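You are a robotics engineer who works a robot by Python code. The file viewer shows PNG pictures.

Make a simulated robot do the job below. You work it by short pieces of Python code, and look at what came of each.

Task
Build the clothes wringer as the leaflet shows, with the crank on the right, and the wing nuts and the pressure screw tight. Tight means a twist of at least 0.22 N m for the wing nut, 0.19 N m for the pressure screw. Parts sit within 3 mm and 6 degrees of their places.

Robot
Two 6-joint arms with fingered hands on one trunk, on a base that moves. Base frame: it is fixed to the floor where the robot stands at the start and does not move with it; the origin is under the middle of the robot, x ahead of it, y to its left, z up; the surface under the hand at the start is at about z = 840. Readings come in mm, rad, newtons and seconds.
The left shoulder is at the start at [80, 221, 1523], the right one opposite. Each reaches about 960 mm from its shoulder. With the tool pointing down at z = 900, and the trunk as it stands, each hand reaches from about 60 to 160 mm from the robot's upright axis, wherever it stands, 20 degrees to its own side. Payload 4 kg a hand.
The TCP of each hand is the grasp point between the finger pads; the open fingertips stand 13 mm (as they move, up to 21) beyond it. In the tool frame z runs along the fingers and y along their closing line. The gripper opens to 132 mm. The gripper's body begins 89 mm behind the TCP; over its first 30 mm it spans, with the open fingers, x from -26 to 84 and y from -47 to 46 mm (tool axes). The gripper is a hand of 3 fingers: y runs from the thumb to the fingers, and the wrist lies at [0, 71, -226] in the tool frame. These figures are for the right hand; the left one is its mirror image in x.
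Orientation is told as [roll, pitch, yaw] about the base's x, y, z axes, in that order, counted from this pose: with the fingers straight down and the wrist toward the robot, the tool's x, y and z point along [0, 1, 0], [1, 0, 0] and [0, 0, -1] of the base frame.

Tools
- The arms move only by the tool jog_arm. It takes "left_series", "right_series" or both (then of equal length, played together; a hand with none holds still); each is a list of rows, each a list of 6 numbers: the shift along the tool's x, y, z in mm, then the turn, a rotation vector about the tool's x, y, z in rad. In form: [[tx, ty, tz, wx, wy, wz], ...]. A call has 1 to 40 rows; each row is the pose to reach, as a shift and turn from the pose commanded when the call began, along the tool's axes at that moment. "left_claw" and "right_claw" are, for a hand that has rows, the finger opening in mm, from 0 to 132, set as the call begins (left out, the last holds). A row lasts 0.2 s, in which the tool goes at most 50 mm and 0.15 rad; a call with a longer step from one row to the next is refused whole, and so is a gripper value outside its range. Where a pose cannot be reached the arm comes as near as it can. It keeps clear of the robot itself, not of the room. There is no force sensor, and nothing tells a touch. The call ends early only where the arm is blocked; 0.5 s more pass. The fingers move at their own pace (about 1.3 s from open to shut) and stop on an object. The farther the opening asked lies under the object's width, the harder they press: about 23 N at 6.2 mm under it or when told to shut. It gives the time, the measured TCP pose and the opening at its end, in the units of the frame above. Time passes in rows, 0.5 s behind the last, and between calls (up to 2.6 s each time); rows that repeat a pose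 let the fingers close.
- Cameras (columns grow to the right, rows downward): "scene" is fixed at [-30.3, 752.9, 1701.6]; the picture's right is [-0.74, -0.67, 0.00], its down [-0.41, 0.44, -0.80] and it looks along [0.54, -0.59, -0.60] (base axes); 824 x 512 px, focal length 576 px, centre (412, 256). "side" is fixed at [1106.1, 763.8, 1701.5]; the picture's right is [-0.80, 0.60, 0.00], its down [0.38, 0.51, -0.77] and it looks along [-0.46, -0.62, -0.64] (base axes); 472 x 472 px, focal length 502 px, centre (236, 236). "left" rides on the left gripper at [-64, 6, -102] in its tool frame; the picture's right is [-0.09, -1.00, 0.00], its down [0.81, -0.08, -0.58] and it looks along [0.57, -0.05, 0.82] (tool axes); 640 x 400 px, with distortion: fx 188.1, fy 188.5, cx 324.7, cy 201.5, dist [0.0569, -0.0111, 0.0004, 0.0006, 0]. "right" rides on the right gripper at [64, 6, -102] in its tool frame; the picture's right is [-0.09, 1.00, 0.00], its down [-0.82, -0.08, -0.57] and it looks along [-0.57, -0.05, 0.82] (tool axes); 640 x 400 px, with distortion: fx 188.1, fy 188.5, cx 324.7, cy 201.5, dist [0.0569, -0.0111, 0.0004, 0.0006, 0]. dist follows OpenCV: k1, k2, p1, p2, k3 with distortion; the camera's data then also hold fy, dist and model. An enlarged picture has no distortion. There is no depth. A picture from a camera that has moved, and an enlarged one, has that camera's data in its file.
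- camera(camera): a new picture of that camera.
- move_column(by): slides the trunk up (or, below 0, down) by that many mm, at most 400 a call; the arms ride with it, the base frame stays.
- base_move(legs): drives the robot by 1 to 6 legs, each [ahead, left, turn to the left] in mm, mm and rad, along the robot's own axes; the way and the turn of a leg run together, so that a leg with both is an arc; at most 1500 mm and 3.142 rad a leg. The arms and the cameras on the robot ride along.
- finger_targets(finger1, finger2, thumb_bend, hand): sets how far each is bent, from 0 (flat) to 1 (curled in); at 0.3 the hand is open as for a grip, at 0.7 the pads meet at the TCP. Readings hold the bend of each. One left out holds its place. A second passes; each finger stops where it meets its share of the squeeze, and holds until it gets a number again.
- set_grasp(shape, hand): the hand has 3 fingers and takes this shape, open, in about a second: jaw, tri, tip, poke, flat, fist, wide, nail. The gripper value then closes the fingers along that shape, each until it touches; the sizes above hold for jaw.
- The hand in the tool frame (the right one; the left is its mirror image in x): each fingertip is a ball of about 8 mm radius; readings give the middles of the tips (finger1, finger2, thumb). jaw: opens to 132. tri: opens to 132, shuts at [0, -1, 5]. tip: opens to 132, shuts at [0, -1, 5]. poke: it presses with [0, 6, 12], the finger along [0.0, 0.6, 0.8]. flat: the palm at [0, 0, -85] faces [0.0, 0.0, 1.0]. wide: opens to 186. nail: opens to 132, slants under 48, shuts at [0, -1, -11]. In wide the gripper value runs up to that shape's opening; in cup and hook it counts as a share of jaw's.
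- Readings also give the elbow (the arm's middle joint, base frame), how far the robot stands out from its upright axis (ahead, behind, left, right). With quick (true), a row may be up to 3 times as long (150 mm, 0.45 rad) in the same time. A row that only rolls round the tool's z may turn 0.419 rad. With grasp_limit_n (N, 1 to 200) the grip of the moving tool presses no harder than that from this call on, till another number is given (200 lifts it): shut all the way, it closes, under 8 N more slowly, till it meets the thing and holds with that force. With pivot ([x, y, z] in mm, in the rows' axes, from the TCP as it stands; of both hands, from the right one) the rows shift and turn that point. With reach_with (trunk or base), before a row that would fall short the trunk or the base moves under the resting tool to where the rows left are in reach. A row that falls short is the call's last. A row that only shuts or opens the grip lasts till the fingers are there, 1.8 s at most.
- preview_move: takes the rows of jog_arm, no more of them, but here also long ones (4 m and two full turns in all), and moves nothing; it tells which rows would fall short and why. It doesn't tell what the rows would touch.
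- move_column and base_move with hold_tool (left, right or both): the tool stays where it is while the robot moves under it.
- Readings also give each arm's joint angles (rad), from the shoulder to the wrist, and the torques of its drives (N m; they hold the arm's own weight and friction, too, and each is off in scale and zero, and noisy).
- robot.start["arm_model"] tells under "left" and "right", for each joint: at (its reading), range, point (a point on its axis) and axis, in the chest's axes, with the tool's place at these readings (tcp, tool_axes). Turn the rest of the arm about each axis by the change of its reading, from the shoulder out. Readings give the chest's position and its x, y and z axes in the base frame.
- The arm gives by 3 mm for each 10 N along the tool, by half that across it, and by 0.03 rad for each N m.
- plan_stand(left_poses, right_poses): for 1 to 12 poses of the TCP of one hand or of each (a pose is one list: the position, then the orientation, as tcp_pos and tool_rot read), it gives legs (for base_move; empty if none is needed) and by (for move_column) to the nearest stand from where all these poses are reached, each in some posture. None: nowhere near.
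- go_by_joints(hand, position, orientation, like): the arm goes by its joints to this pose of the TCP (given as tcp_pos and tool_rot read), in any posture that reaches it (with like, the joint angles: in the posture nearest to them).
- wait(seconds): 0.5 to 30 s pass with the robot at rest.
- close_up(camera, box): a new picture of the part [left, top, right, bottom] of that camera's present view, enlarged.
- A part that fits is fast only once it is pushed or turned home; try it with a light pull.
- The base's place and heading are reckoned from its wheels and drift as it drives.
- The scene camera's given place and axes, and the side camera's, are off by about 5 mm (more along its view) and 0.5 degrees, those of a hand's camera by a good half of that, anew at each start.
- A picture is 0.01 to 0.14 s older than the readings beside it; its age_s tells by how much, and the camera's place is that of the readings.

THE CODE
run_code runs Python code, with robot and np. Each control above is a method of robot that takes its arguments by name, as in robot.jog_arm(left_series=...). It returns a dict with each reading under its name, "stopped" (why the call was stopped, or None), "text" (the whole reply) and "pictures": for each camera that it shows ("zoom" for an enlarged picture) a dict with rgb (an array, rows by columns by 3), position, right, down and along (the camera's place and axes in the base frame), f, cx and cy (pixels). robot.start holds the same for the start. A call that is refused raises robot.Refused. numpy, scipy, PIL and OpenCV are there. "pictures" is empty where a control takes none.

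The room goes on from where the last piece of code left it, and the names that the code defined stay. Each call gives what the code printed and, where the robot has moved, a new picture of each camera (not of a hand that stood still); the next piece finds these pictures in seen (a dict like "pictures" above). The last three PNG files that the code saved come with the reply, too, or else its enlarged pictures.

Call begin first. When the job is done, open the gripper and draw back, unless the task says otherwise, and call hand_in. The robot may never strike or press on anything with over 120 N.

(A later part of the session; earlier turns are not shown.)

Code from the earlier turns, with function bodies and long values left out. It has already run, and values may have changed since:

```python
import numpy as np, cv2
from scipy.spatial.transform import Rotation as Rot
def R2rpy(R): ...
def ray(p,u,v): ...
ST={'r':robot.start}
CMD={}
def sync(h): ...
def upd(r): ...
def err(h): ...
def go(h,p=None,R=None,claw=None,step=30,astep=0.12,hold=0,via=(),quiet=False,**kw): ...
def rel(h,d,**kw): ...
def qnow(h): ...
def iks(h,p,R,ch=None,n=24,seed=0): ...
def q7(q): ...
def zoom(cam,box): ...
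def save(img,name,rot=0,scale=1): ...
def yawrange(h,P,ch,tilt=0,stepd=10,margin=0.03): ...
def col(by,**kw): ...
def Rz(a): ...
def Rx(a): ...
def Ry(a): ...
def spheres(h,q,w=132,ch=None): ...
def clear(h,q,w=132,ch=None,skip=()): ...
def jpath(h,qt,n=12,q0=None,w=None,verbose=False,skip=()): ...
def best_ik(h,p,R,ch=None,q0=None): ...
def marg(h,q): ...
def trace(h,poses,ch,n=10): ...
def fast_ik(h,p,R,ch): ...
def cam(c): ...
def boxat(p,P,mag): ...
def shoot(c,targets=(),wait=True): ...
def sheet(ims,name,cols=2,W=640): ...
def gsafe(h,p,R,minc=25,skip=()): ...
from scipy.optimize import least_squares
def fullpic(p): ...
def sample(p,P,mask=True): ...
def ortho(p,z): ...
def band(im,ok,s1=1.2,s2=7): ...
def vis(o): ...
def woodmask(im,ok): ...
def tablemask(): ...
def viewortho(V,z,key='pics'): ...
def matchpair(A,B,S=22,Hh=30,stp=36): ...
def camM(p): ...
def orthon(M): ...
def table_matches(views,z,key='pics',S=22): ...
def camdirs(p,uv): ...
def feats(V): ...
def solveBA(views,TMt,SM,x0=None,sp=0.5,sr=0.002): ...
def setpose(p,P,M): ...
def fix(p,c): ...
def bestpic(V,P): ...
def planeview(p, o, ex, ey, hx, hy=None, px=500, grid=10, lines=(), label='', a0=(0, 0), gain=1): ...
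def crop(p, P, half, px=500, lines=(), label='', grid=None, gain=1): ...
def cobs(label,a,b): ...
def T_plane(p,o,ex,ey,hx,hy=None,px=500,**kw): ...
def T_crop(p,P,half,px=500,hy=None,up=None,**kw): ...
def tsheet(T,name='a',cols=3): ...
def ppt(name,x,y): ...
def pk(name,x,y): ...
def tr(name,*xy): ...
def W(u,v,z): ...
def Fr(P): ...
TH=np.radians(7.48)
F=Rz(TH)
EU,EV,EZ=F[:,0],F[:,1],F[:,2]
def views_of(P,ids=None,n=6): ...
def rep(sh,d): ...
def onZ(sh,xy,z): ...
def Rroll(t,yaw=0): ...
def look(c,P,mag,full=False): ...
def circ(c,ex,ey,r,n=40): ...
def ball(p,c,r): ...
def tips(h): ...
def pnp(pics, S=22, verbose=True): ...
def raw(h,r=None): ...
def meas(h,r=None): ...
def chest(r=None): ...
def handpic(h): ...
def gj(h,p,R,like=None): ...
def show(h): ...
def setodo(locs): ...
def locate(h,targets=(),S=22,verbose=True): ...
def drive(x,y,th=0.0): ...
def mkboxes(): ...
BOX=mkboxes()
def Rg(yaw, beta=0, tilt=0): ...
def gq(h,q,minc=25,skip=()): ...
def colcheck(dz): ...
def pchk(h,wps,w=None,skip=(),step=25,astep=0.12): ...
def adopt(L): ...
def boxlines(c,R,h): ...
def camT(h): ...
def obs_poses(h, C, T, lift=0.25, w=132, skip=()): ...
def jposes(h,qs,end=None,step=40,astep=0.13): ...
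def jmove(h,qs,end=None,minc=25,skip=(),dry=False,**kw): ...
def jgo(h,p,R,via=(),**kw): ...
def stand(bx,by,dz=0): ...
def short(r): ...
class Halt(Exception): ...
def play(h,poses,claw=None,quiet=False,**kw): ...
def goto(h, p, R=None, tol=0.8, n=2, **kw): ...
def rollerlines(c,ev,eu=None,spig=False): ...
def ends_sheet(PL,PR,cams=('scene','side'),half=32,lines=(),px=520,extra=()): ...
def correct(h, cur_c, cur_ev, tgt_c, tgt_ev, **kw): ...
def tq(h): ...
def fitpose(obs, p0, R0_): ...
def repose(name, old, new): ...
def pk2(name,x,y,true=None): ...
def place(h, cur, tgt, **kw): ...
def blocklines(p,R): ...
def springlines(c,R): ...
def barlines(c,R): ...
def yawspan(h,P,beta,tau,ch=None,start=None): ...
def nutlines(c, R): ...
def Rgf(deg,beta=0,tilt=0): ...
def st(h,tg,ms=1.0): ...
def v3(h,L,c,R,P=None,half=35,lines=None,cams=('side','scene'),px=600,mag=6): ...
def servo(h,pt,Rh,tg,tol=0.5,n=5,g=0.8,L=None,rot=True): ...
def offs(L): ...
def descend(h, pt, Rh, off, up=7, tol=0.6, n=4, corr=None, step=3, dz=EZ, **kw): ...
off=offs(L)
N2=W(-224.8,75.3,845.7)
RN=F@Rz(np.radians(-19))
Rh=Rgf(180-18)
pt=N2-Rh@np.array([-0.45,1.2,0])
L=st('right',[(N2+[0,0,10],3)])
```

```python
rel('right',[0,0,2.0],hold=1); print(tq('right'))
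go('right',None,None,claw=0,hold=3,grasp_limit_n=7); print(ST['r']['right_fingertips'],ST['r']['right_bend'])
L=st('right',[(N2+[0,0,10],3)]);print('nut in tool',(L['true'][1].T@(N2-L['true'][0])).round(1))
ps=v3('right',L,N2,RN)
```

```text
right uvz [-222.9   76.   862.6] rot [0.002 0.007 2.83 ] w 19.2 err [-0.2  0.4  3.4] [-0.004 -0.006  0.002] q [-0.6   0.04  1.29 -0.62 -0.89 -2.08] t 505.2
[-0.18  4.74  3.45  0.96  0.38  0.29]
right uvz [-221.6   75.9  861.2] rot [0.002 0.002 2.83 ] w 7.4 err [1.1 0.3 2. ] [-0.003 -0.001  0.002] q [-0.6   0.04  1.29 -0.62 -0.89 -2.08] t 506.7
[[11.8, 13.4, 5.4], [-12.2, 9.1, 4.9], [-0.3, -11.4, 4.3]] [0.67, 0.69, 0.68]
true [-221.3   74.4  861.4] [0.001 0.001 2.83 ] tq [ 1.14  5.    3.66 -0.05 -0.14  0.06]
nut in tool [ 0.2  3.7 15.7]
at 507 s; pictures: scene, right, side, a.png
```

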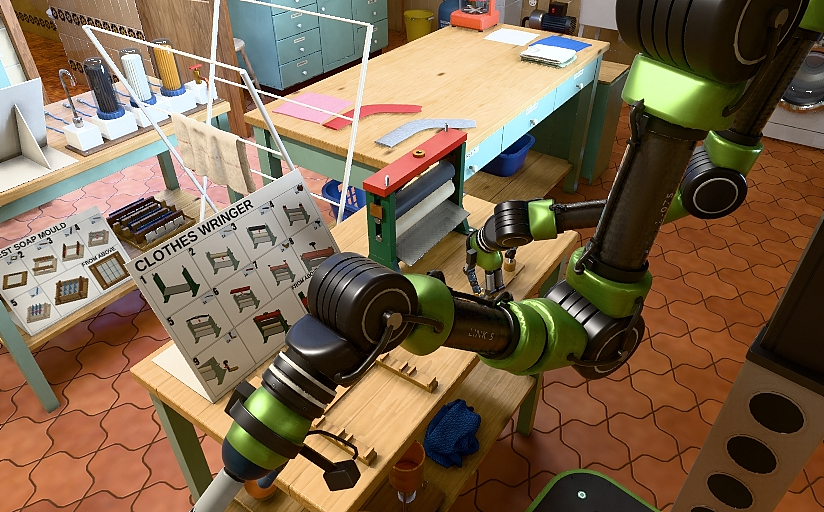

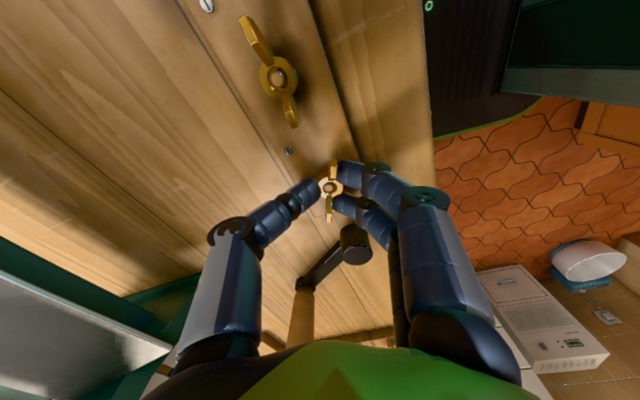

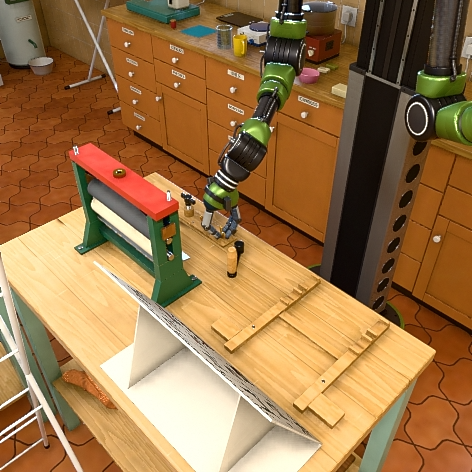

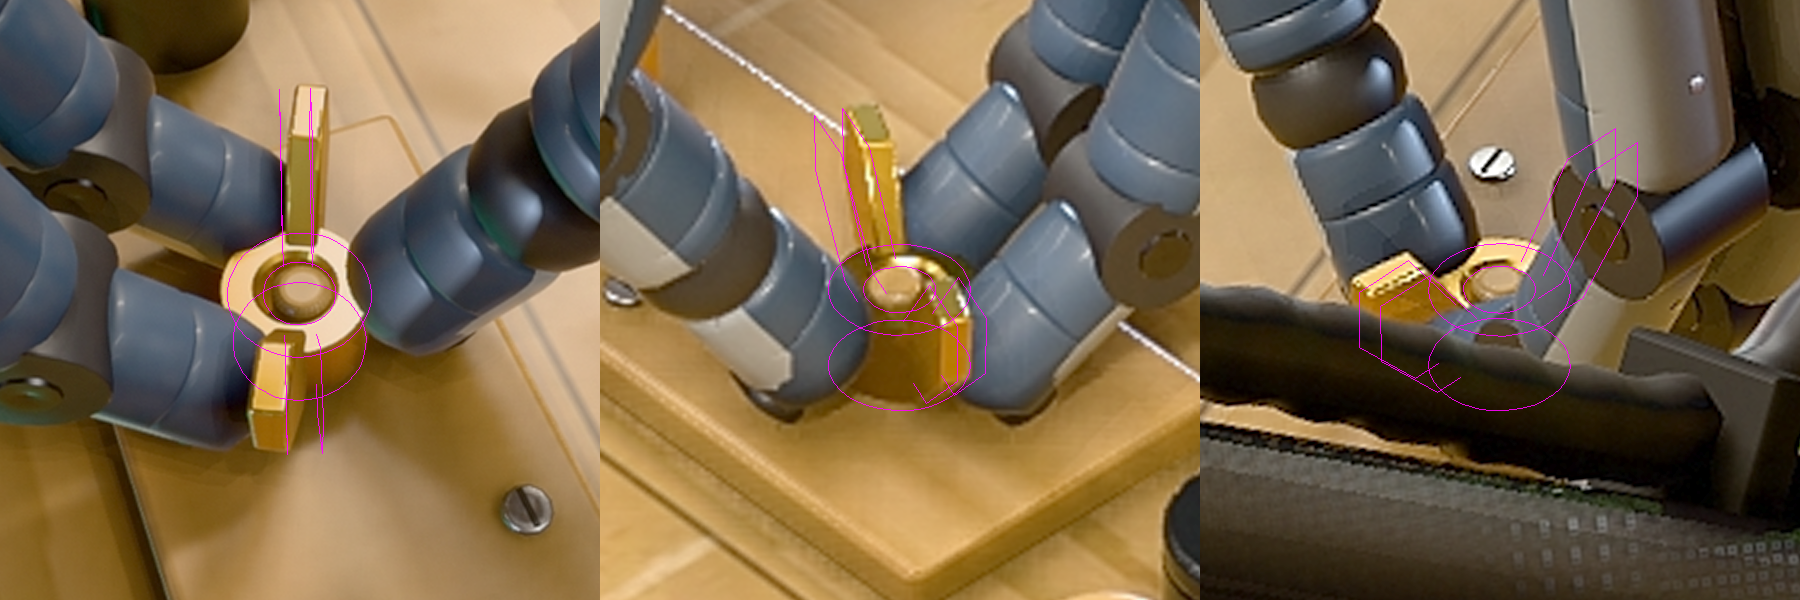

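```python
rel('right',[0,0,20],step=3); rel('right',[0,0,25],step=8,hold=1); print(ST['r']['right_fingertips'])
p,R=meas('right'); c=p+R@np.array([0,3,15.7])
L=st('right',[(c+[0,0,10],3)]); p,R=L['true']; c=p+R@np.array([0,3,15.7]); RN=F@Rz(np.radians(-27))
ps=v3('right',L,c,RN,half=30)
```

```text
right uvz [-222.9   75.2  878.4] rot [0.002 0.002 2.83 ] w 6.5 err [-0.2 -0.4 -0.8] [-0.003 -0.001  0.002] q [-0.6   0.02  1.36 -0.6  -0.93 -2.12] t 509.1
right uvz [-222.6   77.1  902.2] rot [0.002 0.002 2.83 ] w 5.9 err [ 0.1  1.5 -2. ] [-0.003 -0.001  0.002] q [-0.6   0.    1.46 -0.57 -1.   -2.17] t 510.6
[[11.4, 12.8, 5.8], [-12.2, 9.1, 4.9], [-0.3, -11.4, 4.3]]
true [-222.5   76.3  902.1] [0.001 0.001 2.83 ] tq [ 0.62  9.13  7.87 -0.13  0.12  0.19]
at 511 s; pictures: scene, right, side, a.png
```

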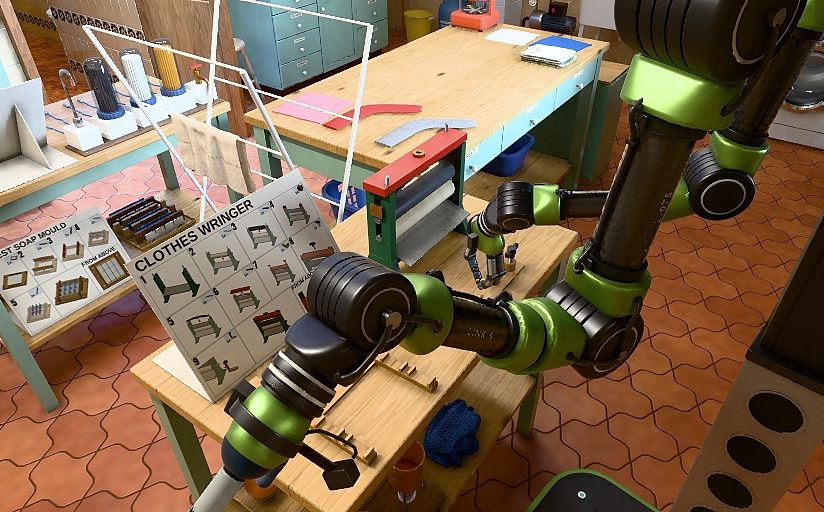

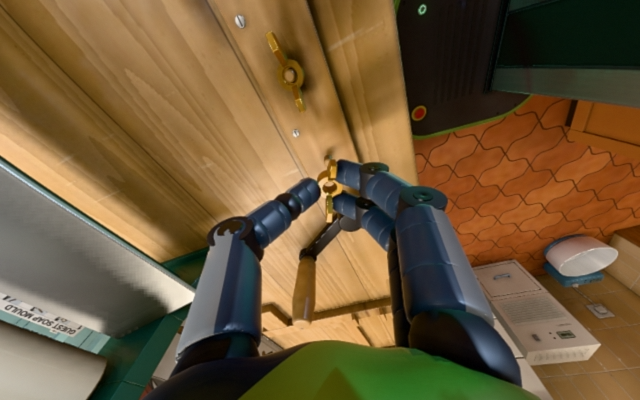

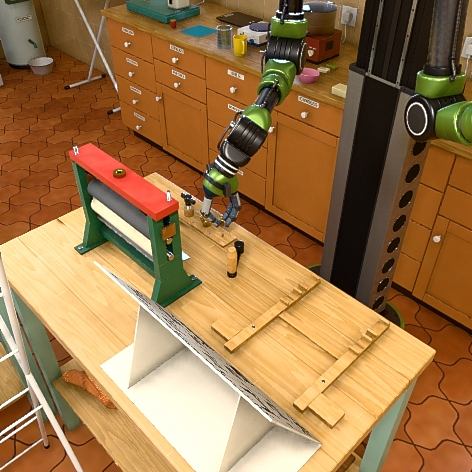

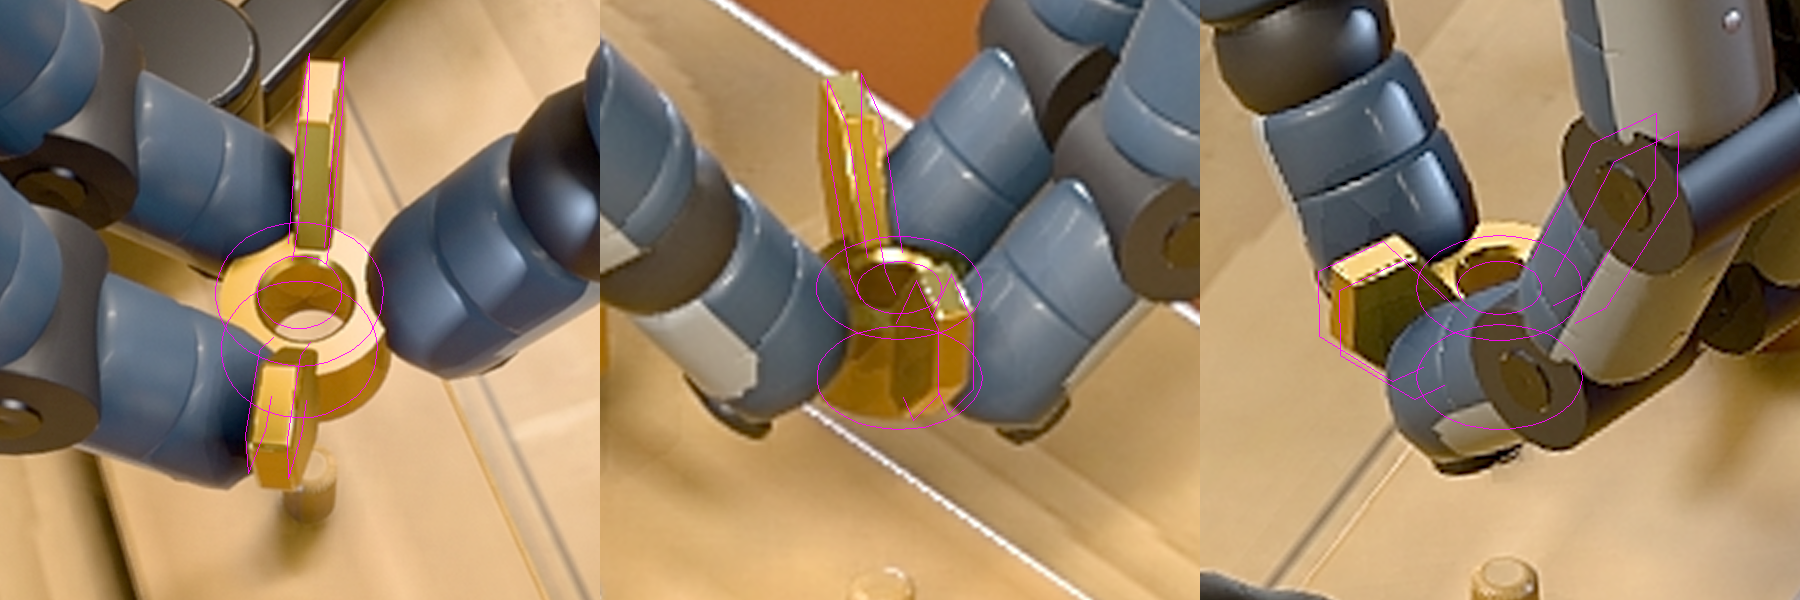

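```python
obs=[((-1.8,21,22.6),(309,62)),((1.8,21,22.6),(340,62)),((-1.8,13,22.6),(302,122)),((1.8,13,22.6),(333,123)),
((-1.8,-13,22.6),(260,365)),((1.8,-13,22.6),(296,365)),((-1.8,-21,22.6),(251,444)),((1.8,-21,22.6),(287,446)),((-1.8,-21,14.3),(256,486)),((1.8,-21,14.3),(292,488)),((0,0,11.5),(303,298)),
((1.8,-21,22.6),(828,77)),((-1.8,-21,22.6),(857,72)),((1.8,-13,22.6),(838,124)),((-1.8,-13,22.6),(869,118)),((1.8,13,22.6),(918,275)),((-1.8,13,22.6),(948,268)),((1.8,21,22.6),(938,320)),((-1.8,21,22.6),(970,313)),
((1.8,21,22.6),(1330,268)),((-1.8,21,22.6),(1350,288)),((1.8,13,22.6),(1395,236)),((-1.8,13,22.6),(1415,256))]
c,RN=fitpose([(m,pk('a',*xy)) for m,xy in obs],c,RN)
def inhand(L,c,R): return L['true'][1].T@(c-L['true'][0]),L['true'][1].T@R
G=inhand(L,c,RN); print(G[0].round(2),G[1].round(3))
tsheet([T_crop(p,c+[0,0,10],30,px=600,lines=nutlines(c,RN),gain=1.3) for p in ps],'a',3)
```

```text
fit uvz [-224.89   76.24  886.49] rot vs frame [ 0.005 -0.037 -0.461] res [0.3 0.3 0.5 0.3 0.2 0.5 0.4 0.5 0.2 0.2 0.1 0.6 0.1 0.6 1.  0.3 0.3 0.1 0.4 0.3 0.2 0.3 0.1]
[ 0.76  2.28 15.63] [[ 0.148 -0.989  0.009]
 [-0.988 -0.148  0.035]
 [-0.034 -0.014 -0.999]]
at 511 s; pictures: a.png
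```

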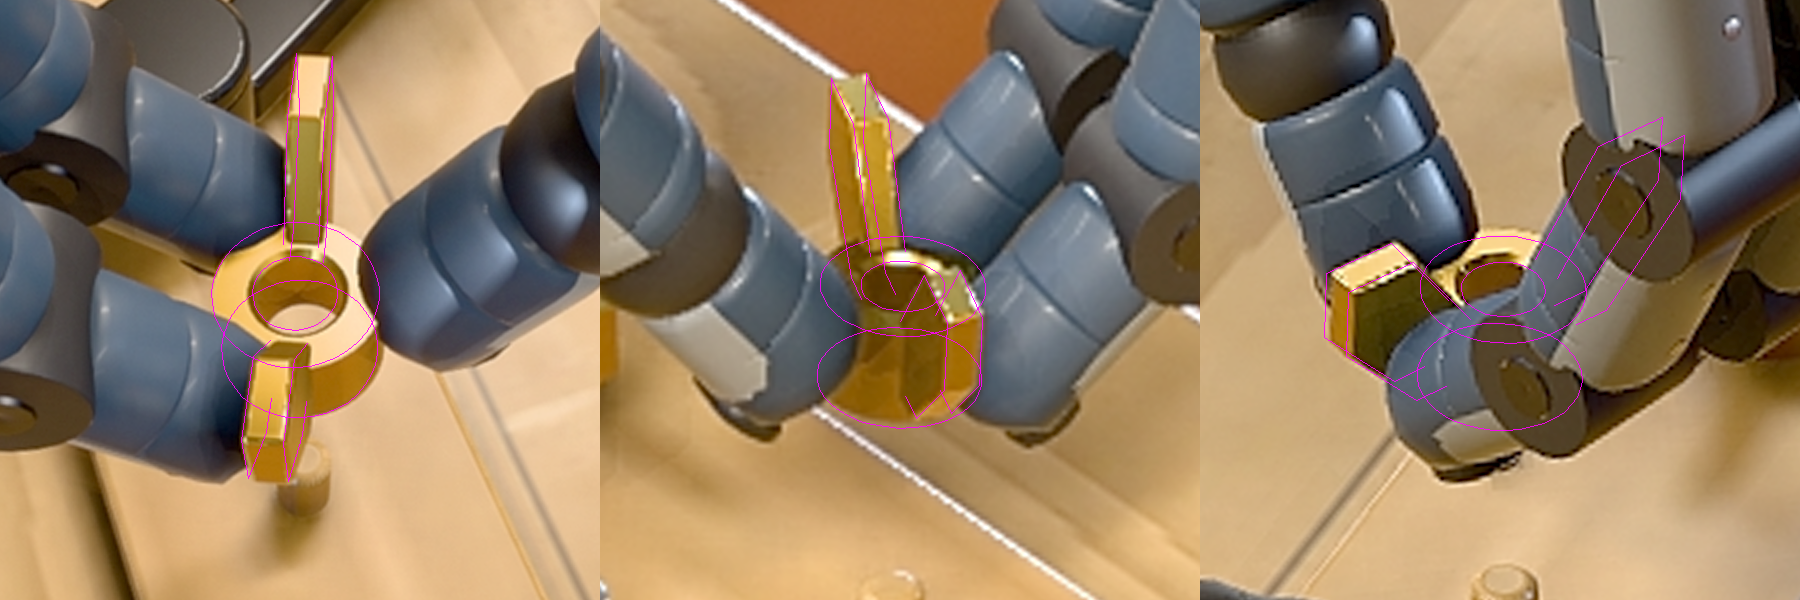

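```python
Rt=G[1]; Rt=Rot.from_rotvec([0.012,0,0]).as_matrix()@Rt; G=(np.array([0.76,2.0,15.63]),Rt); print(Rt.round(3))
SL=W(-20,144.8,1126.5); SR=W(20,-144.8,1126.5)
def toolfor(G,c,deg):
    # tool pose that holds the part upright at c with the tool's y at this yaw
    R=Rgf(deg); a=R@G[1][:,2]; R=Rot.from_rotvec(np.cross(a,EZ)).as_matrix()@R; return c-R@G[0],R
print(yawspan('right',SL+[0,0,14],0,0),yawspan('right',SR+[0,0,14],0,0),yawspan('right',W(0,0,1150),0,0))
print(yawspan('left',SL+[0,0,14],0,0),yawspan('left',SR+[0,0,14],0,0),yawspan('left',W(0,0,1150),0,0))
print(BOX)
sync('right')
for deg in (175,180,185,190):
    p1,R1=toolfor(G,SL+[0,0,25],deg)
    pchk('right',[(W(-222,76,1190),CMD['right'][1]),(p1+[0,0,20],R1),(p1,R1)])
```

```text
[[ 0.148 -0.989  0.009]
 [-0.988 -0.148  0.047]
 [-0.045 -0.016 -0.999]]
[189, 74] [163, 58] [176, 71]
[148, 58] None [137, 52]
{'table': (array([716.173,  50.427, 818.827]), array([[ 0.991, -0.13 ,  0.   ],
       [ 0.13 ,  0.991,  0.   ],
       [ 0.   ,  0.   ,  1.   ]]), array([280., 478.,  20.])), 'upL': (array([739.908,  23.286, 963.5  ]), array([[ 0.991, -0.13 ,  0.   ],
       [ 0.13 ,  0.991,  0.   ],
       [ 0.   ,  0.   ,  1.   ]]), array([ 32.,  10., 125.])), 'studL': (array([ 720.078,   20.682, 1107.   ]), array([[ 0.991, -0.13 ,  0.   ],
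       [ 0.13 ,  0.991,  0.   ],
       [ 0.   ,  0.   ,  1.   ]]), array([ 4.,  4., 20.])), 'upR': (array([ 777.66 , -264.246,  963.5  ]), array([[ 0.991, -0.13 ,  0.   ],
       [ 0.13 ,  0.991,  0.   ],
       [ 0.   ,  0.   ,  1.   ]]), array([ 32.,  10., 125.])), 'studR': (array([ 797.49 , -261.643, 1107.   ]), array([[ 0.991, -0.13 ,  0.   ],
       [ 0.13 ,  0.991,  0.   ],
       [ 0.   ,  0.   ,  1.   ]]), array([ 4.,  4., 20.])), 'tray': (array([ 746.886, -122.043,  895.   ]), array([[ 0.991, -0.13 ,  0.   ],
       [ 0.13 ,  0.991,  0.   ],
       [ 0.   ,  0.   ,  1.   ]]), array([ 52., 135.,  55.])), 'leaflet': (array([819.075, 296.309, 972.748]), array([[ 0.857, -0.13 ,  0.499],
       [ 0.113,  0.991,  0.065],
       [-0.503,  0.   ,  0.864]]), array([  2.   , 209.524, 149.514])), 'crank': (array([587.179,  49.628, 880.   ]), array([[ 0.991, -0.13 ,  0.   ],
       [ 0.13 ,  0.991,  0.   ],
       [ 0.   ,  0.   ,  1.   ]]), array([13., 13., 43.])), 'screw': (array([ 543.51, -209.26,  875.  ]), array([[ 0.991, -0.13 ,  0.   ],
       [ 0.13 ,  0.991,  0.   ],
       [ 0.   ,  0.   ,  1.   ]]), array([13., 29., 34.])), 'rollers': (array([ 758.784, -120.48 ,  992.   ]), array([[ 0.991, -0.13 ,  0.   ],
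       [ 0.13 ,  0.991,  0.   ],
       [ 0.   ,  0.   ,  1.   ]]), array([ 24., 126.,  48.])), 'spigot': (array([ 780.915, -289.034,  968.   ]), array([[ 0.991, -0.13 ,  0.   ],
       [ 0.13 ,  0.991,  0.   ],
       [ 0.   ,  0.   ,  1.   ]]), array([ 6., 17.,  6.])), 'spring': (array([ 758.784, -120.48 , 1068.   ]), array([[ 0.991, -0.13 ,  0.   ],
       [ 0.13 ,  0.991,  0.   ],
       [ 0.   ,  0.   ,  1.   ]]), array([ 15., 135.,  12.])), 'rack': (array([562.176, 301.516, 848.   ]), array([[ 0.991, -0.13 ,  0.   ],
       [ 0.13 ,  0.991,  0.   ],
       [ 0.   ,  0.   ,  1.   ]]), array([150., 166.,  12.])), 'bar': (array([ 758.784, -120.48 , 1097.4  ]), array([[ 0.991, -0.13 ,  0.   ],
       [ 0.13 ,  0.991,  0.   ],
       [ 0.   ,  0.   ,  1.   ]]), array([ 28.7, 164.6,   8.9])), 'boss': (array([ 758.784, -120.48 , 1110.   ]), array([[ 0.991, -0.13 ,  0.   ],
       [ 0.13 ,  0.991,  0.   ],
       [ 0.   ,  0.   ,  1.   ]]), array([14. , 14. ,  4.5]))}
pchk right ik 0.0 margin 0.27 clear (27, 'finger', 'studL') q [-0.52  0.67  1.26 -0.29 -1.35 -2.7 ]
pchk right ik 0.0 margin 0.2 clear (27, 'finger', 'studL') q [-0.51  0.66  1.28 -0.24 -1.33 -2.79]
pchk right ik 0.0 margin 0.12 clear (27, 'finger', 'studL') q [-0.5   0.66  1.29 -0.18 -1.32 -2.88]
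pchk right ik 0.0 margin 0.03 clear (27, 'finger', 'studL') q [-0.49  0.65  1.29 -0.12 -1.31 -2.97]
at 511 s; pictures: none, as the robot has not moved
```

```python
p1,R1=toolfor(G,SL+[0,0,12],184); off=np.array([-0.3,-1.3,0.3])
go('right',p1-off+[0,0,25],R1,via=[(W(-222,76,1190),CMD['right'][1])],step=25,hold=1)
go('right',p1-off,R1,step=6,hold=1)
def held(h,G,pose=None):
    p,R=pose or meas(h); return p+R@G[0],R@G[1]
def studlines(S): return [circ(S,EU,EV,3),circ(S-EZ*1.2,EU,EV,4),circ(S-EZ*20.2,EU,EV,4),[S+EZ*30,S-EZ*20]]
def view(h,P,lines,half=30,px=600,cams=('side','scene'),mag=6,hmag=3,L=None,gain=1.3):
    ps=[L['pics'][1] if L else look(h,P,hmag)]+[look(k,P,mag) for k in cams]
    tsheet([T_crop(p,P,half,px=px,lines=lines,gain=gain) for p in ps],'a',3); return ps
L=locate('right',[(SL+[0,0,12],3)]); 
c,RN=held('right',G,L['true'] if L else None); print(Fr(c),F.T@RN[:,2])
ps=view('right',SL+[0,0,10],nutlines(c,RN)+studlines(SL),L=L)
```

```text
right uvz [ -18.7  145.3 1177.2] rot [ 0.009 -0.047 -3.073] w 5.8 err [-1.9 -1.8 -1.5] [-0.    -0.    -0.001] q [-0.5   0.65  1.34 -0.19 -1.36 -2.87] t 516.1
right uvz [ -16.5  146.2 1153.6] rot [ 0.009 -0.047 -3.073] w 5.9 err [ 0.3 -1.  -0.1] [-0.    -0.    -0.001] q [-0.5   0.63  1.29 -0.19 -1.3  -2.85] t 517.8
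pnp n 45 med 0.04 sd [1.08 1.38 0.19 0.97 0.71 0.12]
right true-believed TCP [-0.27 -3.94 -0.65] rot [ 0.005 -0.002 -0.   ]
[ -19.921  141.283 1137.43 ] [-0.003 -0.004  1.   ]
at 518 s; pictures: scene, right, side, a.png
```

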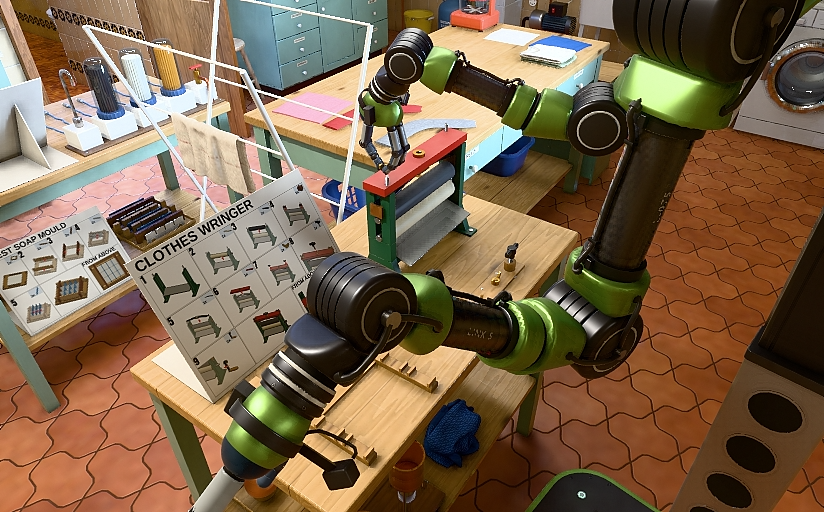

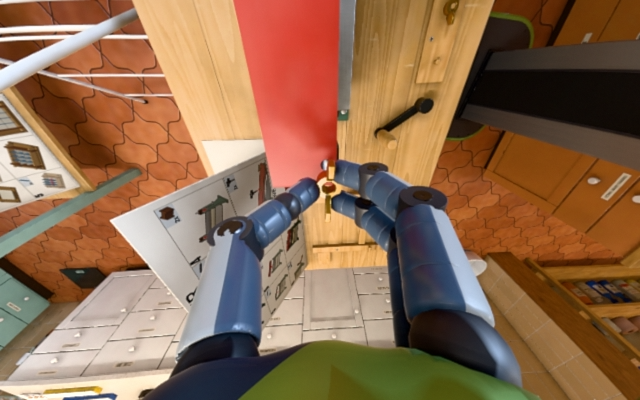

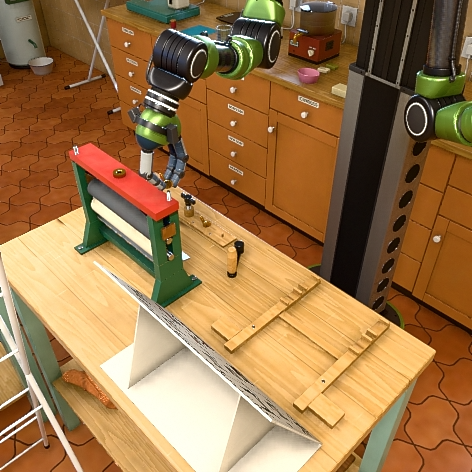

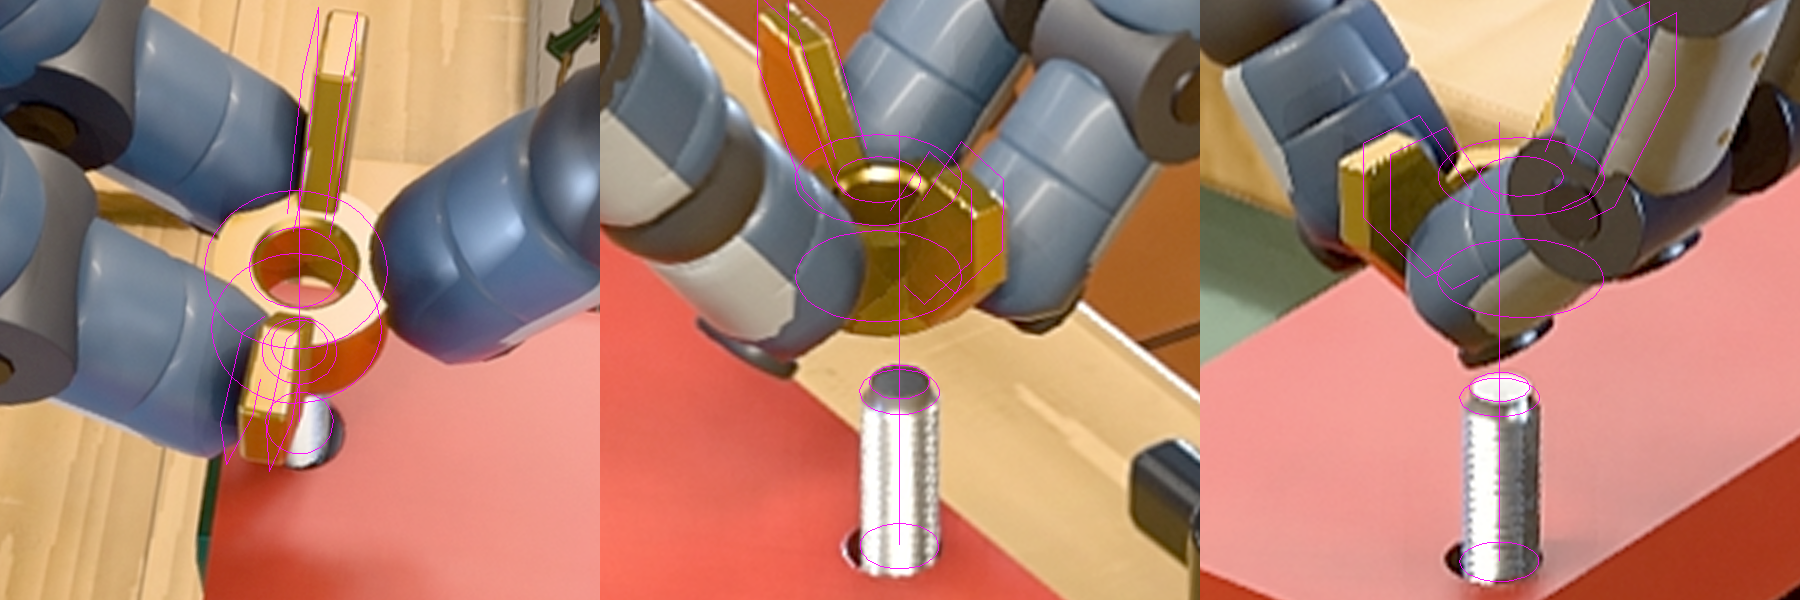

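```python
obsF=[((1.8,-21,22.6),(760,13)),((-1.8,-21,22.6),(787,2)),((1.8,-13,22.6),(797,52)),((-1.8,-13,22.6),(826,38)),((1.8,13,22.6),(938,180)),((-1.8,13,22.6),(966,166)),((1.8,21,22.6),(975,212)),((-1.8,21,22.6),(1003,200)),((0,0,11.5),(880,196)),((0,0,0),(882,291)),
((1.8,21,22.6),(1340,160)),((-1.8,21,22.6),(1366,168)),((1.8,13,22.6),(1398,130)),((-1.8,13,22.6),(1423,141)),((1.8,21,14.3),(1343,241)),((-1.8,21,14.3),(1367,250))]
obsH=[((-1.8,21,22.6),(330,10)),((1.8,21,22.6),(364,11)),((-1.8,13,22.6),(316,75)),((1.8,13,22.6),(353,76)),((-1.8,-13,22.6),(259,332)),((1.8,-13,22.6),(300,334)),((-1.8,-21,22.6),(243,413)),((1.8,-21,22.6),(284,417)),((-1.8,-21,14.3),(243,459)),((1.8,-21,14.3),(282,463)),((0,0,11.5),(305,272))]
def fit2(obsF,obsH,p0,R0_,extra=()):
    # like fitpose, the hand camera's place being free (weak prior); extra: known world points seen by the hand camera
    rF=[(np.array(m,float),)+ray(*pk('a',*xy)) for m,xy in obsF]; rH=[(np.array(m,float),)+ray(*pk('a',*xy)) for m,xy in obsH]; rE=[(np.array(m,float),)+ray(*pk('a',*xy)) for m,xy in extra]
    def res(x):
        R=Rot.from_rotvec(x[3:6]/50).as_matrix()@R0_; c=p0+x[:3]
        return np.concatenate([np.cross(d,c+R@m-o) for m,o,d in rF]+[2*np.cross(d,c+R@m-o-x[6:]) for m,o,d in rH]+[2*np.cross(d,m-o-x[6:]) for m,o,d in rE]+[x[6:]*0.1])
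    s=least_squares(res,np.zeros(9),loss='soft_l1',f_scale=0.4); x=s.x; R=Rot.from_rotvec(x[3:6]/50).as_matrix()@R0_
    print('fit uvz',Fr(p0+x[:3]).round(2),'axis',(F.T@R[:,2]).round(3),'yaw',np.degrees(R2rpy(F.T@R@np.diag([1,1,1]))[2]).round(1),'cam shift',(F.T@x[6:]).round(1),'res',np.linalg.norm(res(x).reshape(-1,3),axis=1).round(1))
    return p0+x[:3],R,x[6:]
c,RN,dc=fit2(obsF,obsH,c,RN)
true=(L['true'][0]+dc,L['true'][1]); G=(true[1].T@(c-true[0]),true[1].T@RN); print(G[0].round(2),G[1][:,2].round(3))
ps[0]=dict(ps[0]); ps[0]['position']=ps[0]['position']+dc
tsheet([T_crop(p,SL+[0,0,10],30,px=600,lines=nutlines(c,RN)+studlines(SL),gain=1.3) for p in ps],'a',3)
```

```text
fit uvz [ -18.96  143.08 1136.7 ] axis [0.016 0.016 1.   ] yaw 86.1 cam shift [0.4 1.2 0.1] res [0.3 0.1 0.3 0.3 0.6 0.2 0.3 0.6 0.3 0.3 0.1 0.3 0.3 0.1 0.6 0.5 0.5 0.7 0.4 0.9 1.1 0.6 0.6 0.8 0.4 0.5 1.3 0.1]
[ 0.15  1.37 16.39] [-0.01   0.027 -1.   ]
at 518 s; pictures: a.png
```

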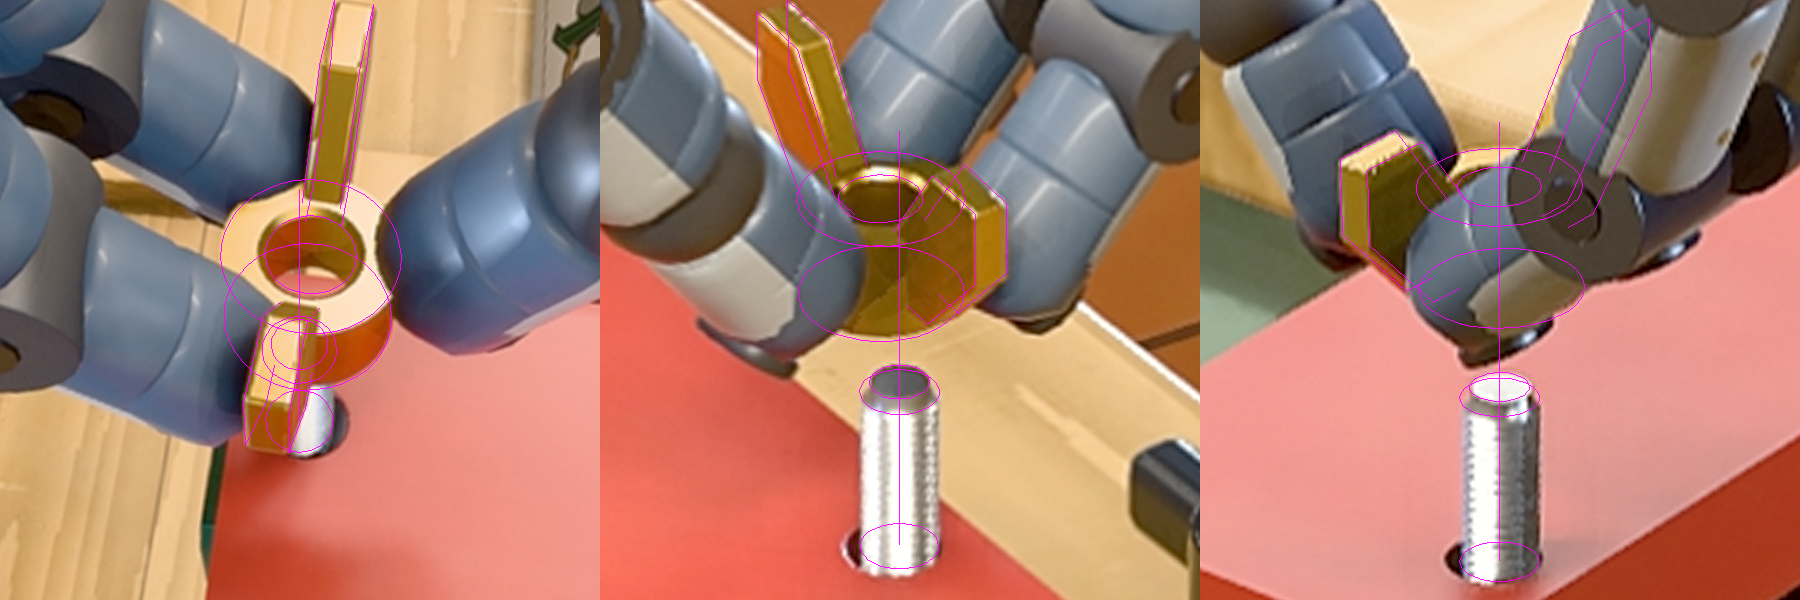

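```python
import cv2
def track(ref,new,P,half=12,srch=14,res=0.1):
    # 3D shift of the things near P between two sets of pictures of the fixed cameras
    A=[];b=[];sc=[]
    for a,n in zip(ref,new):
        t=T_crop(a,P,half,px=int(2*half/res)); s=T_crop(n,P,half+srch,px=int(2*(half+srch)/res))
        m=cv2.matchTemplate(s['rgb'].astype(np.float32),t['rgb'].astype(np.float32),cv2.TM_CCOEFF_NORMED); _,v,_,(x,y)=cv2.minMaxLoc(m)
        A+=[t['ex'],t['ey']]; b+=[x*res-srch,-(y*res-srch)]; sc.append(round(v,2))
    d,r,_,_=np.linalg.lstsq(np.array(A),np.array(b),rcond=None); print('track',(F.T@d).round(2),'score',sc,'res',np.sqrt(r).round(2)); return d
ref=ps[1:]; cref=c.copy()
correct('right',c,RN[:,2],SL+[0,0,2.5],EZ,step=3,hold=1); print(tq('right'))
ps=[look('right',SL+[0,0,8],3)]+[look(k,SL+[0,0,8],6) for k in('side','scene')]
d=track(ref,ps[1:],cref+[0,0,8]); c=cref+d; RN=held('right',G)[1]; print(Fr(c))
tsheet([T_crop(p,SL+[0,0,5],30,px=600,lines=nutlines(c,RN)+studlines(SL),gain=1.3) for p in ps],'a',3)
```

```text
shift [-1.   1.7 -7.7] turn [ 0.016 -0.016  0.   ]
right uvz [ -18.2  147.  1146.5] rot [ 0.001 -0.032 -3.072] w 5.9 err [-0.1 -1.6  0.4] [-0.007  0.002 -0.   ] q [-0.51  0.61  1.3  -0.19 -1.27 -2.84] t 519.4
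[-0.34 19.53  8.51  0.15  0.44  0.18]
track [-1.28  1.07 -7.07] score [0.93, 0.93] res [0.17]
[ -20.239  144.156 1129.628]
at 519 s; pictures: scene, right, side, a.png
```

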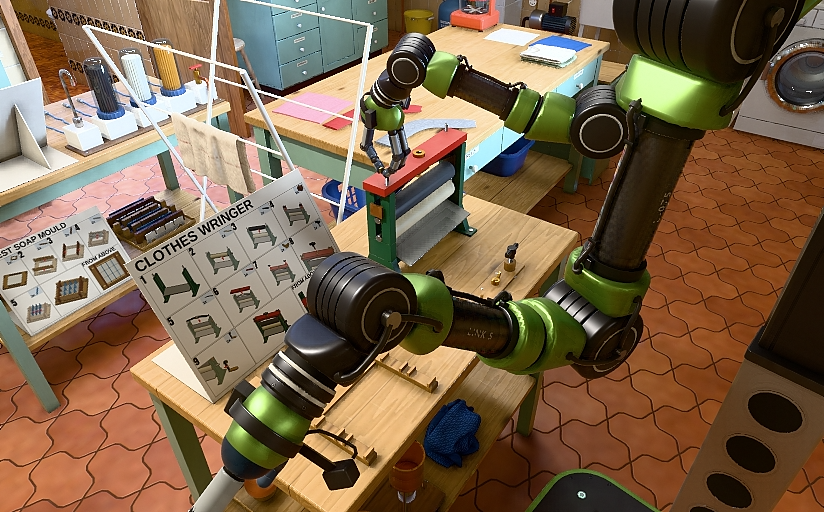

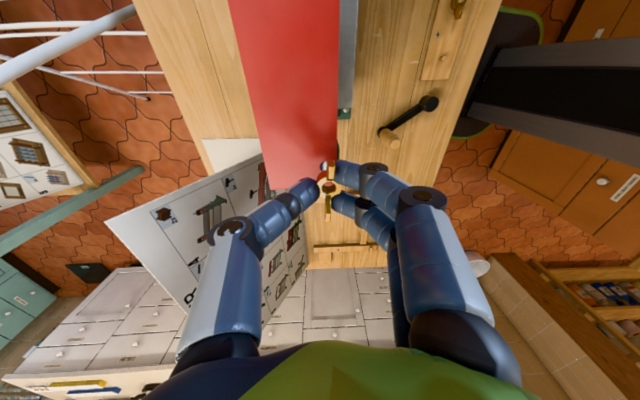

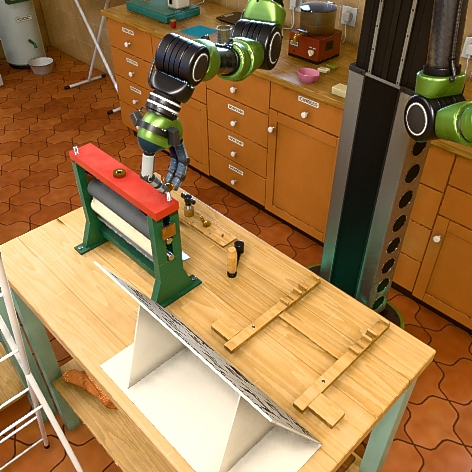

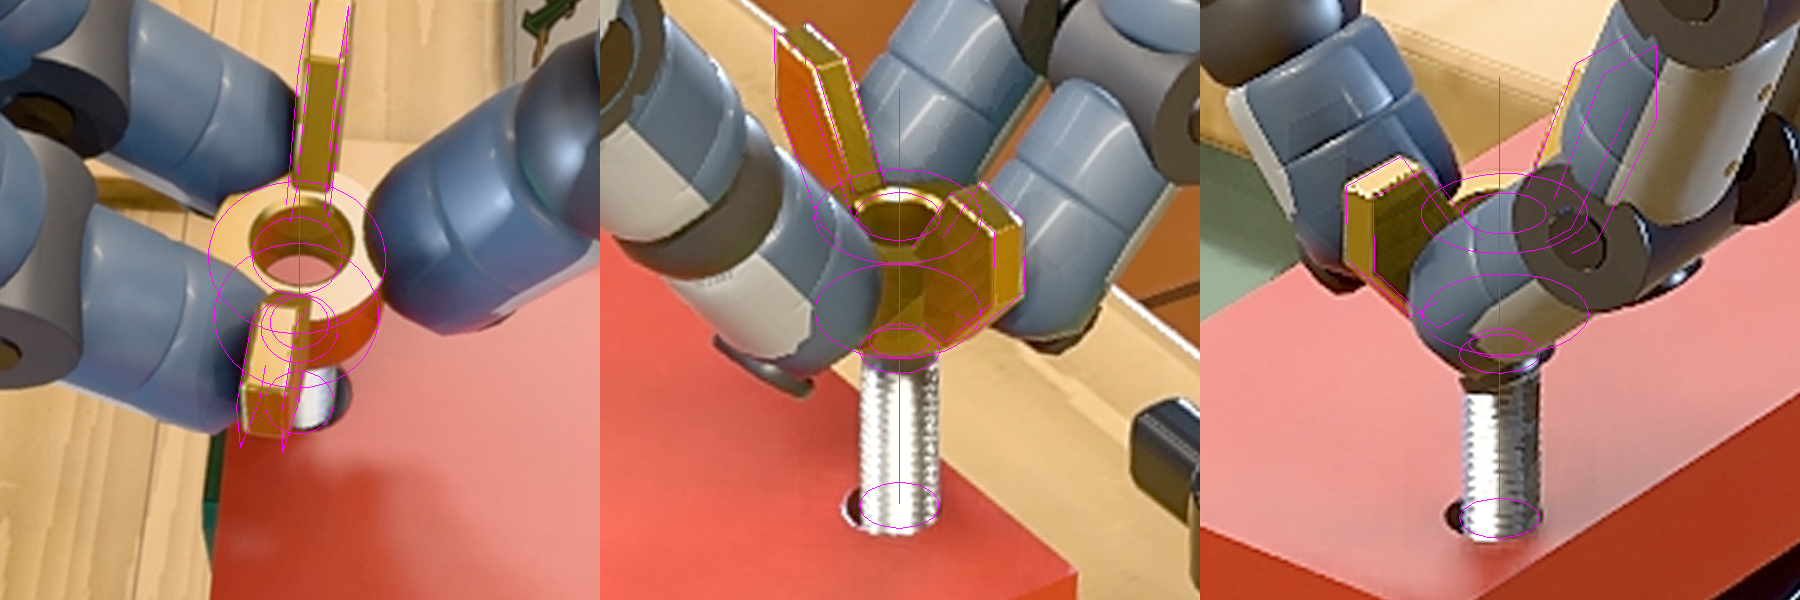

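```python
def fx(P): return [look(k,P,6) for k in('side','scene')]
for d in (EU*0.2+EV*0.6-EZ*2.5,-EZ*2,-EZ*2):
    rel('right',d,hold=1); ps=fx(SL+[0,0,6]); c=cref+track(ref,ps,cref+[0,0,8],srch=18); print('  nut',Fr(c).round(2),tq('right'))
ps=[look('right',SL+[0,0,8],3)]+ps
tsheet([T_crop(p,SL+[0,0,2],30,px=600,lines=nutlines(c,RN)+studlines(SL),gain=1.3) for p in ps],'a',3)
```

```text
right uvz [ -17.   147.9 1143.7] rot [ 0.001 -0.034 -3.072] w 5.9 err [ 1.  -1.2  0.1] [-0.008  0.004 -0.   ] q [-0.51  0.61  1.3  -0.19 -1.27 -2.84] t 519.9
track [-0.91  1.73 -9.38] score [0.91, 0.93] res [0.18]
  nut [ -19.87  144.81 1127.32] [ 0.   19.74  8.24  0.08  0.47  0.22]
right uvz [ -17.1  147.7 1142. ] rot [ 0.001 -0.034 -3.072] w 5.9 err [ 0.9 -1.4  0.4] [-0.008  0.004 -0.   ] q [-0.51  0.61  1.29 -0.19 -1.26 -2.84] t 520.6
track [ -0.43   2.18 -11.31] score [0.9, 0.94] res [0.02]
  nut [ -19.38  145.26 1125.39] [ 0.21 19.25  8.97  0.2   0.46  0.2 ]
right uvz [ -17.6  146.7 1140.9] rot [ 0.001 -0.034 -3.072] w 6.0 err [ 0.4 -2.5  1.3] [-0.008  0.004 -0.   ] q [-0.51  0.61  1.28 -0.19 -1.26 -2.84] t 521.0
track [ -0.69   1.9  -12.51] score [0.9, 0.92] res [0.25]
  nut [ -19.65  144.98 1124.2 ] [-0.5  20.13  7.35  0.18  0.62  0.28]
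at 521 s; pictures: scene, right, side, a.png
```

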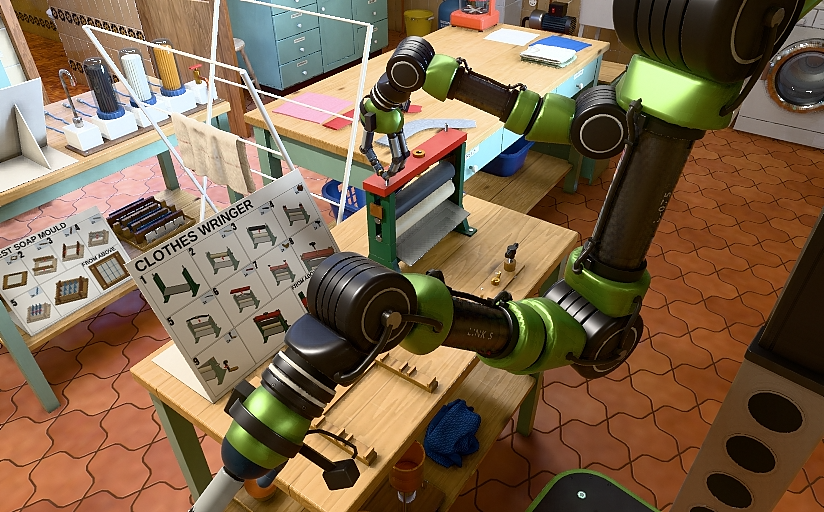

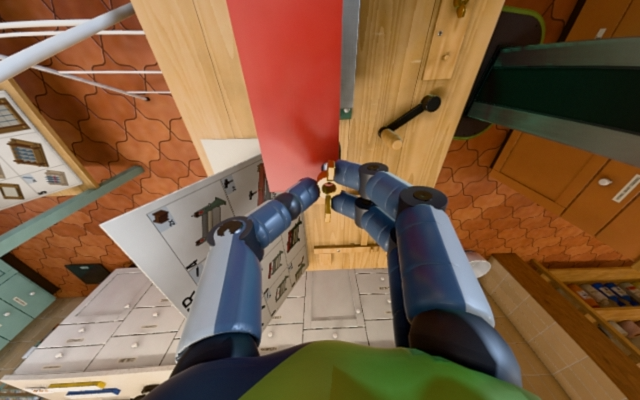

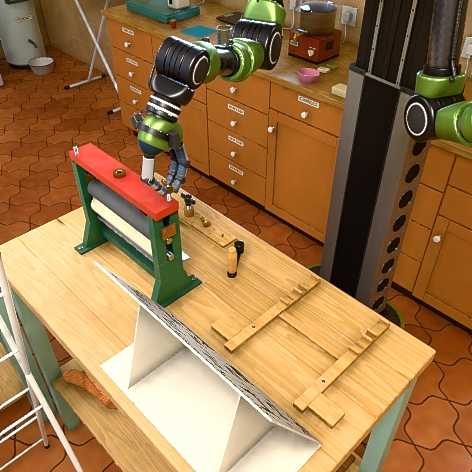

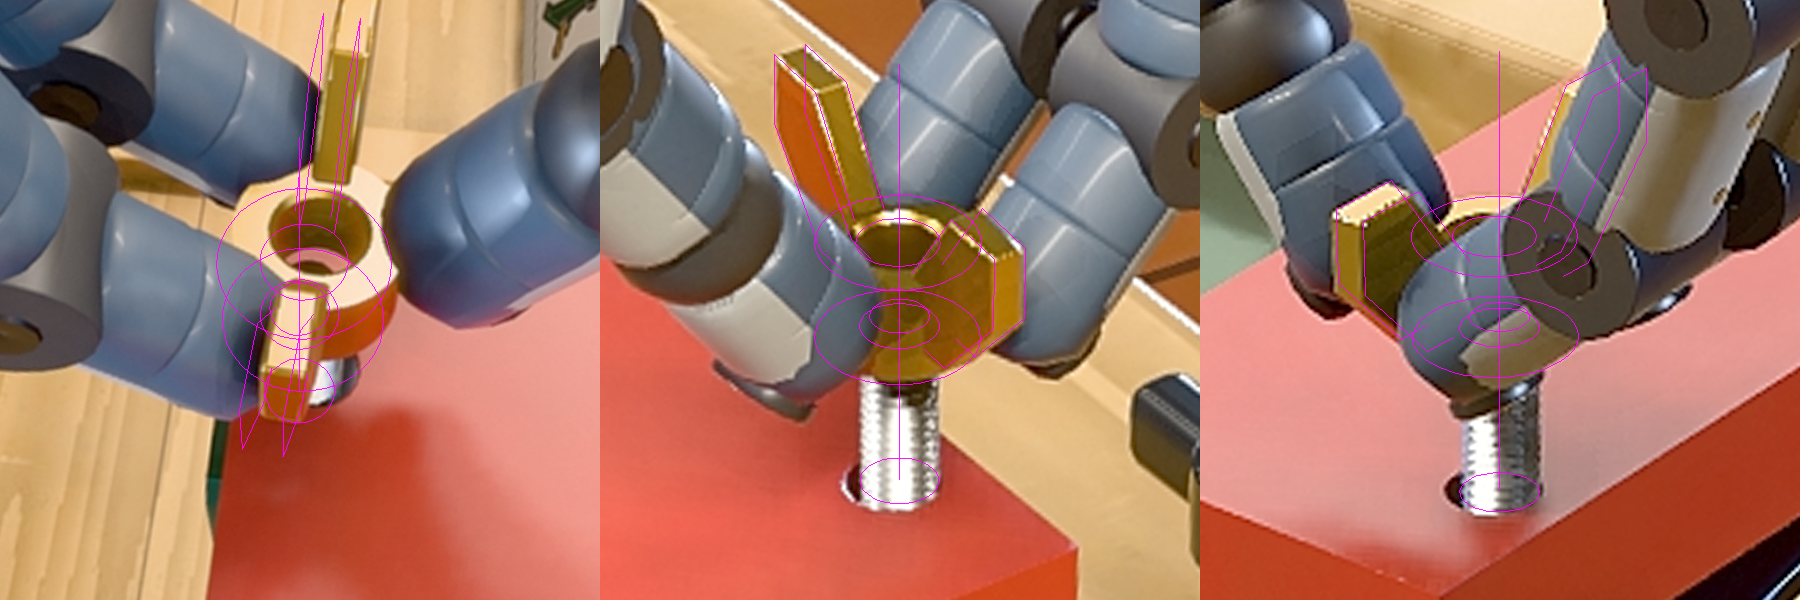

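```python
for d in (-EZ*1.5,-EZ*1.5):
    rel('right',d,hold=1); ps=fx(SL+[0,0,6]); c=cref+track(ref,ps,cref+[0,0,8],srch=18); print('  nut',Fr(c).round(2),tq('right'))
ps=[look('right',SL+[0,0,8],3)]+ps
tsheet([T_crop(p,SL+[0,0,2],30,px=600,lines=nutlines(c,RN)+studlines(SL),gain=1.3) for p in ps],'a',3)
```

```text
right uvz [ -18.3  147.8 1137.6] rot [ 0.001 -0.034 -3.072] w 6.1 err [-0.3 -1.4 -0.5] [-0.008  0.004 -0.   ] q [-0.51  0.61  1.28 -0.19 -1.25 -2.84] t 521.6
track [ -0.81   1.72 -14.57] score [0.87, 0.92] res [0.26]
  nut [ -19.77  144.81 1122.13] [-0.22 20.24  9.02  0.29  0.51  0.29]
right uvz [ -18.6  148.2 1137. ] rot [ 0.001 -0.034 -3.072] w 6.1 err [-0.6 -1.   0.4] [-0.008  0.004 -0.   ] q [-0.51  0.61  1.28 -0.2  -1.25 -2.84] t 522.3
track [ -1.33   2.04 -16.17] score [0.86, 0.91] res [0.29]
  nut [ -20.29  145.13 1120.53] [-0.64 20.59  7.55  0.32  0.74  0.31]
at 522 s; pictures: scene, right, side, a.png
```

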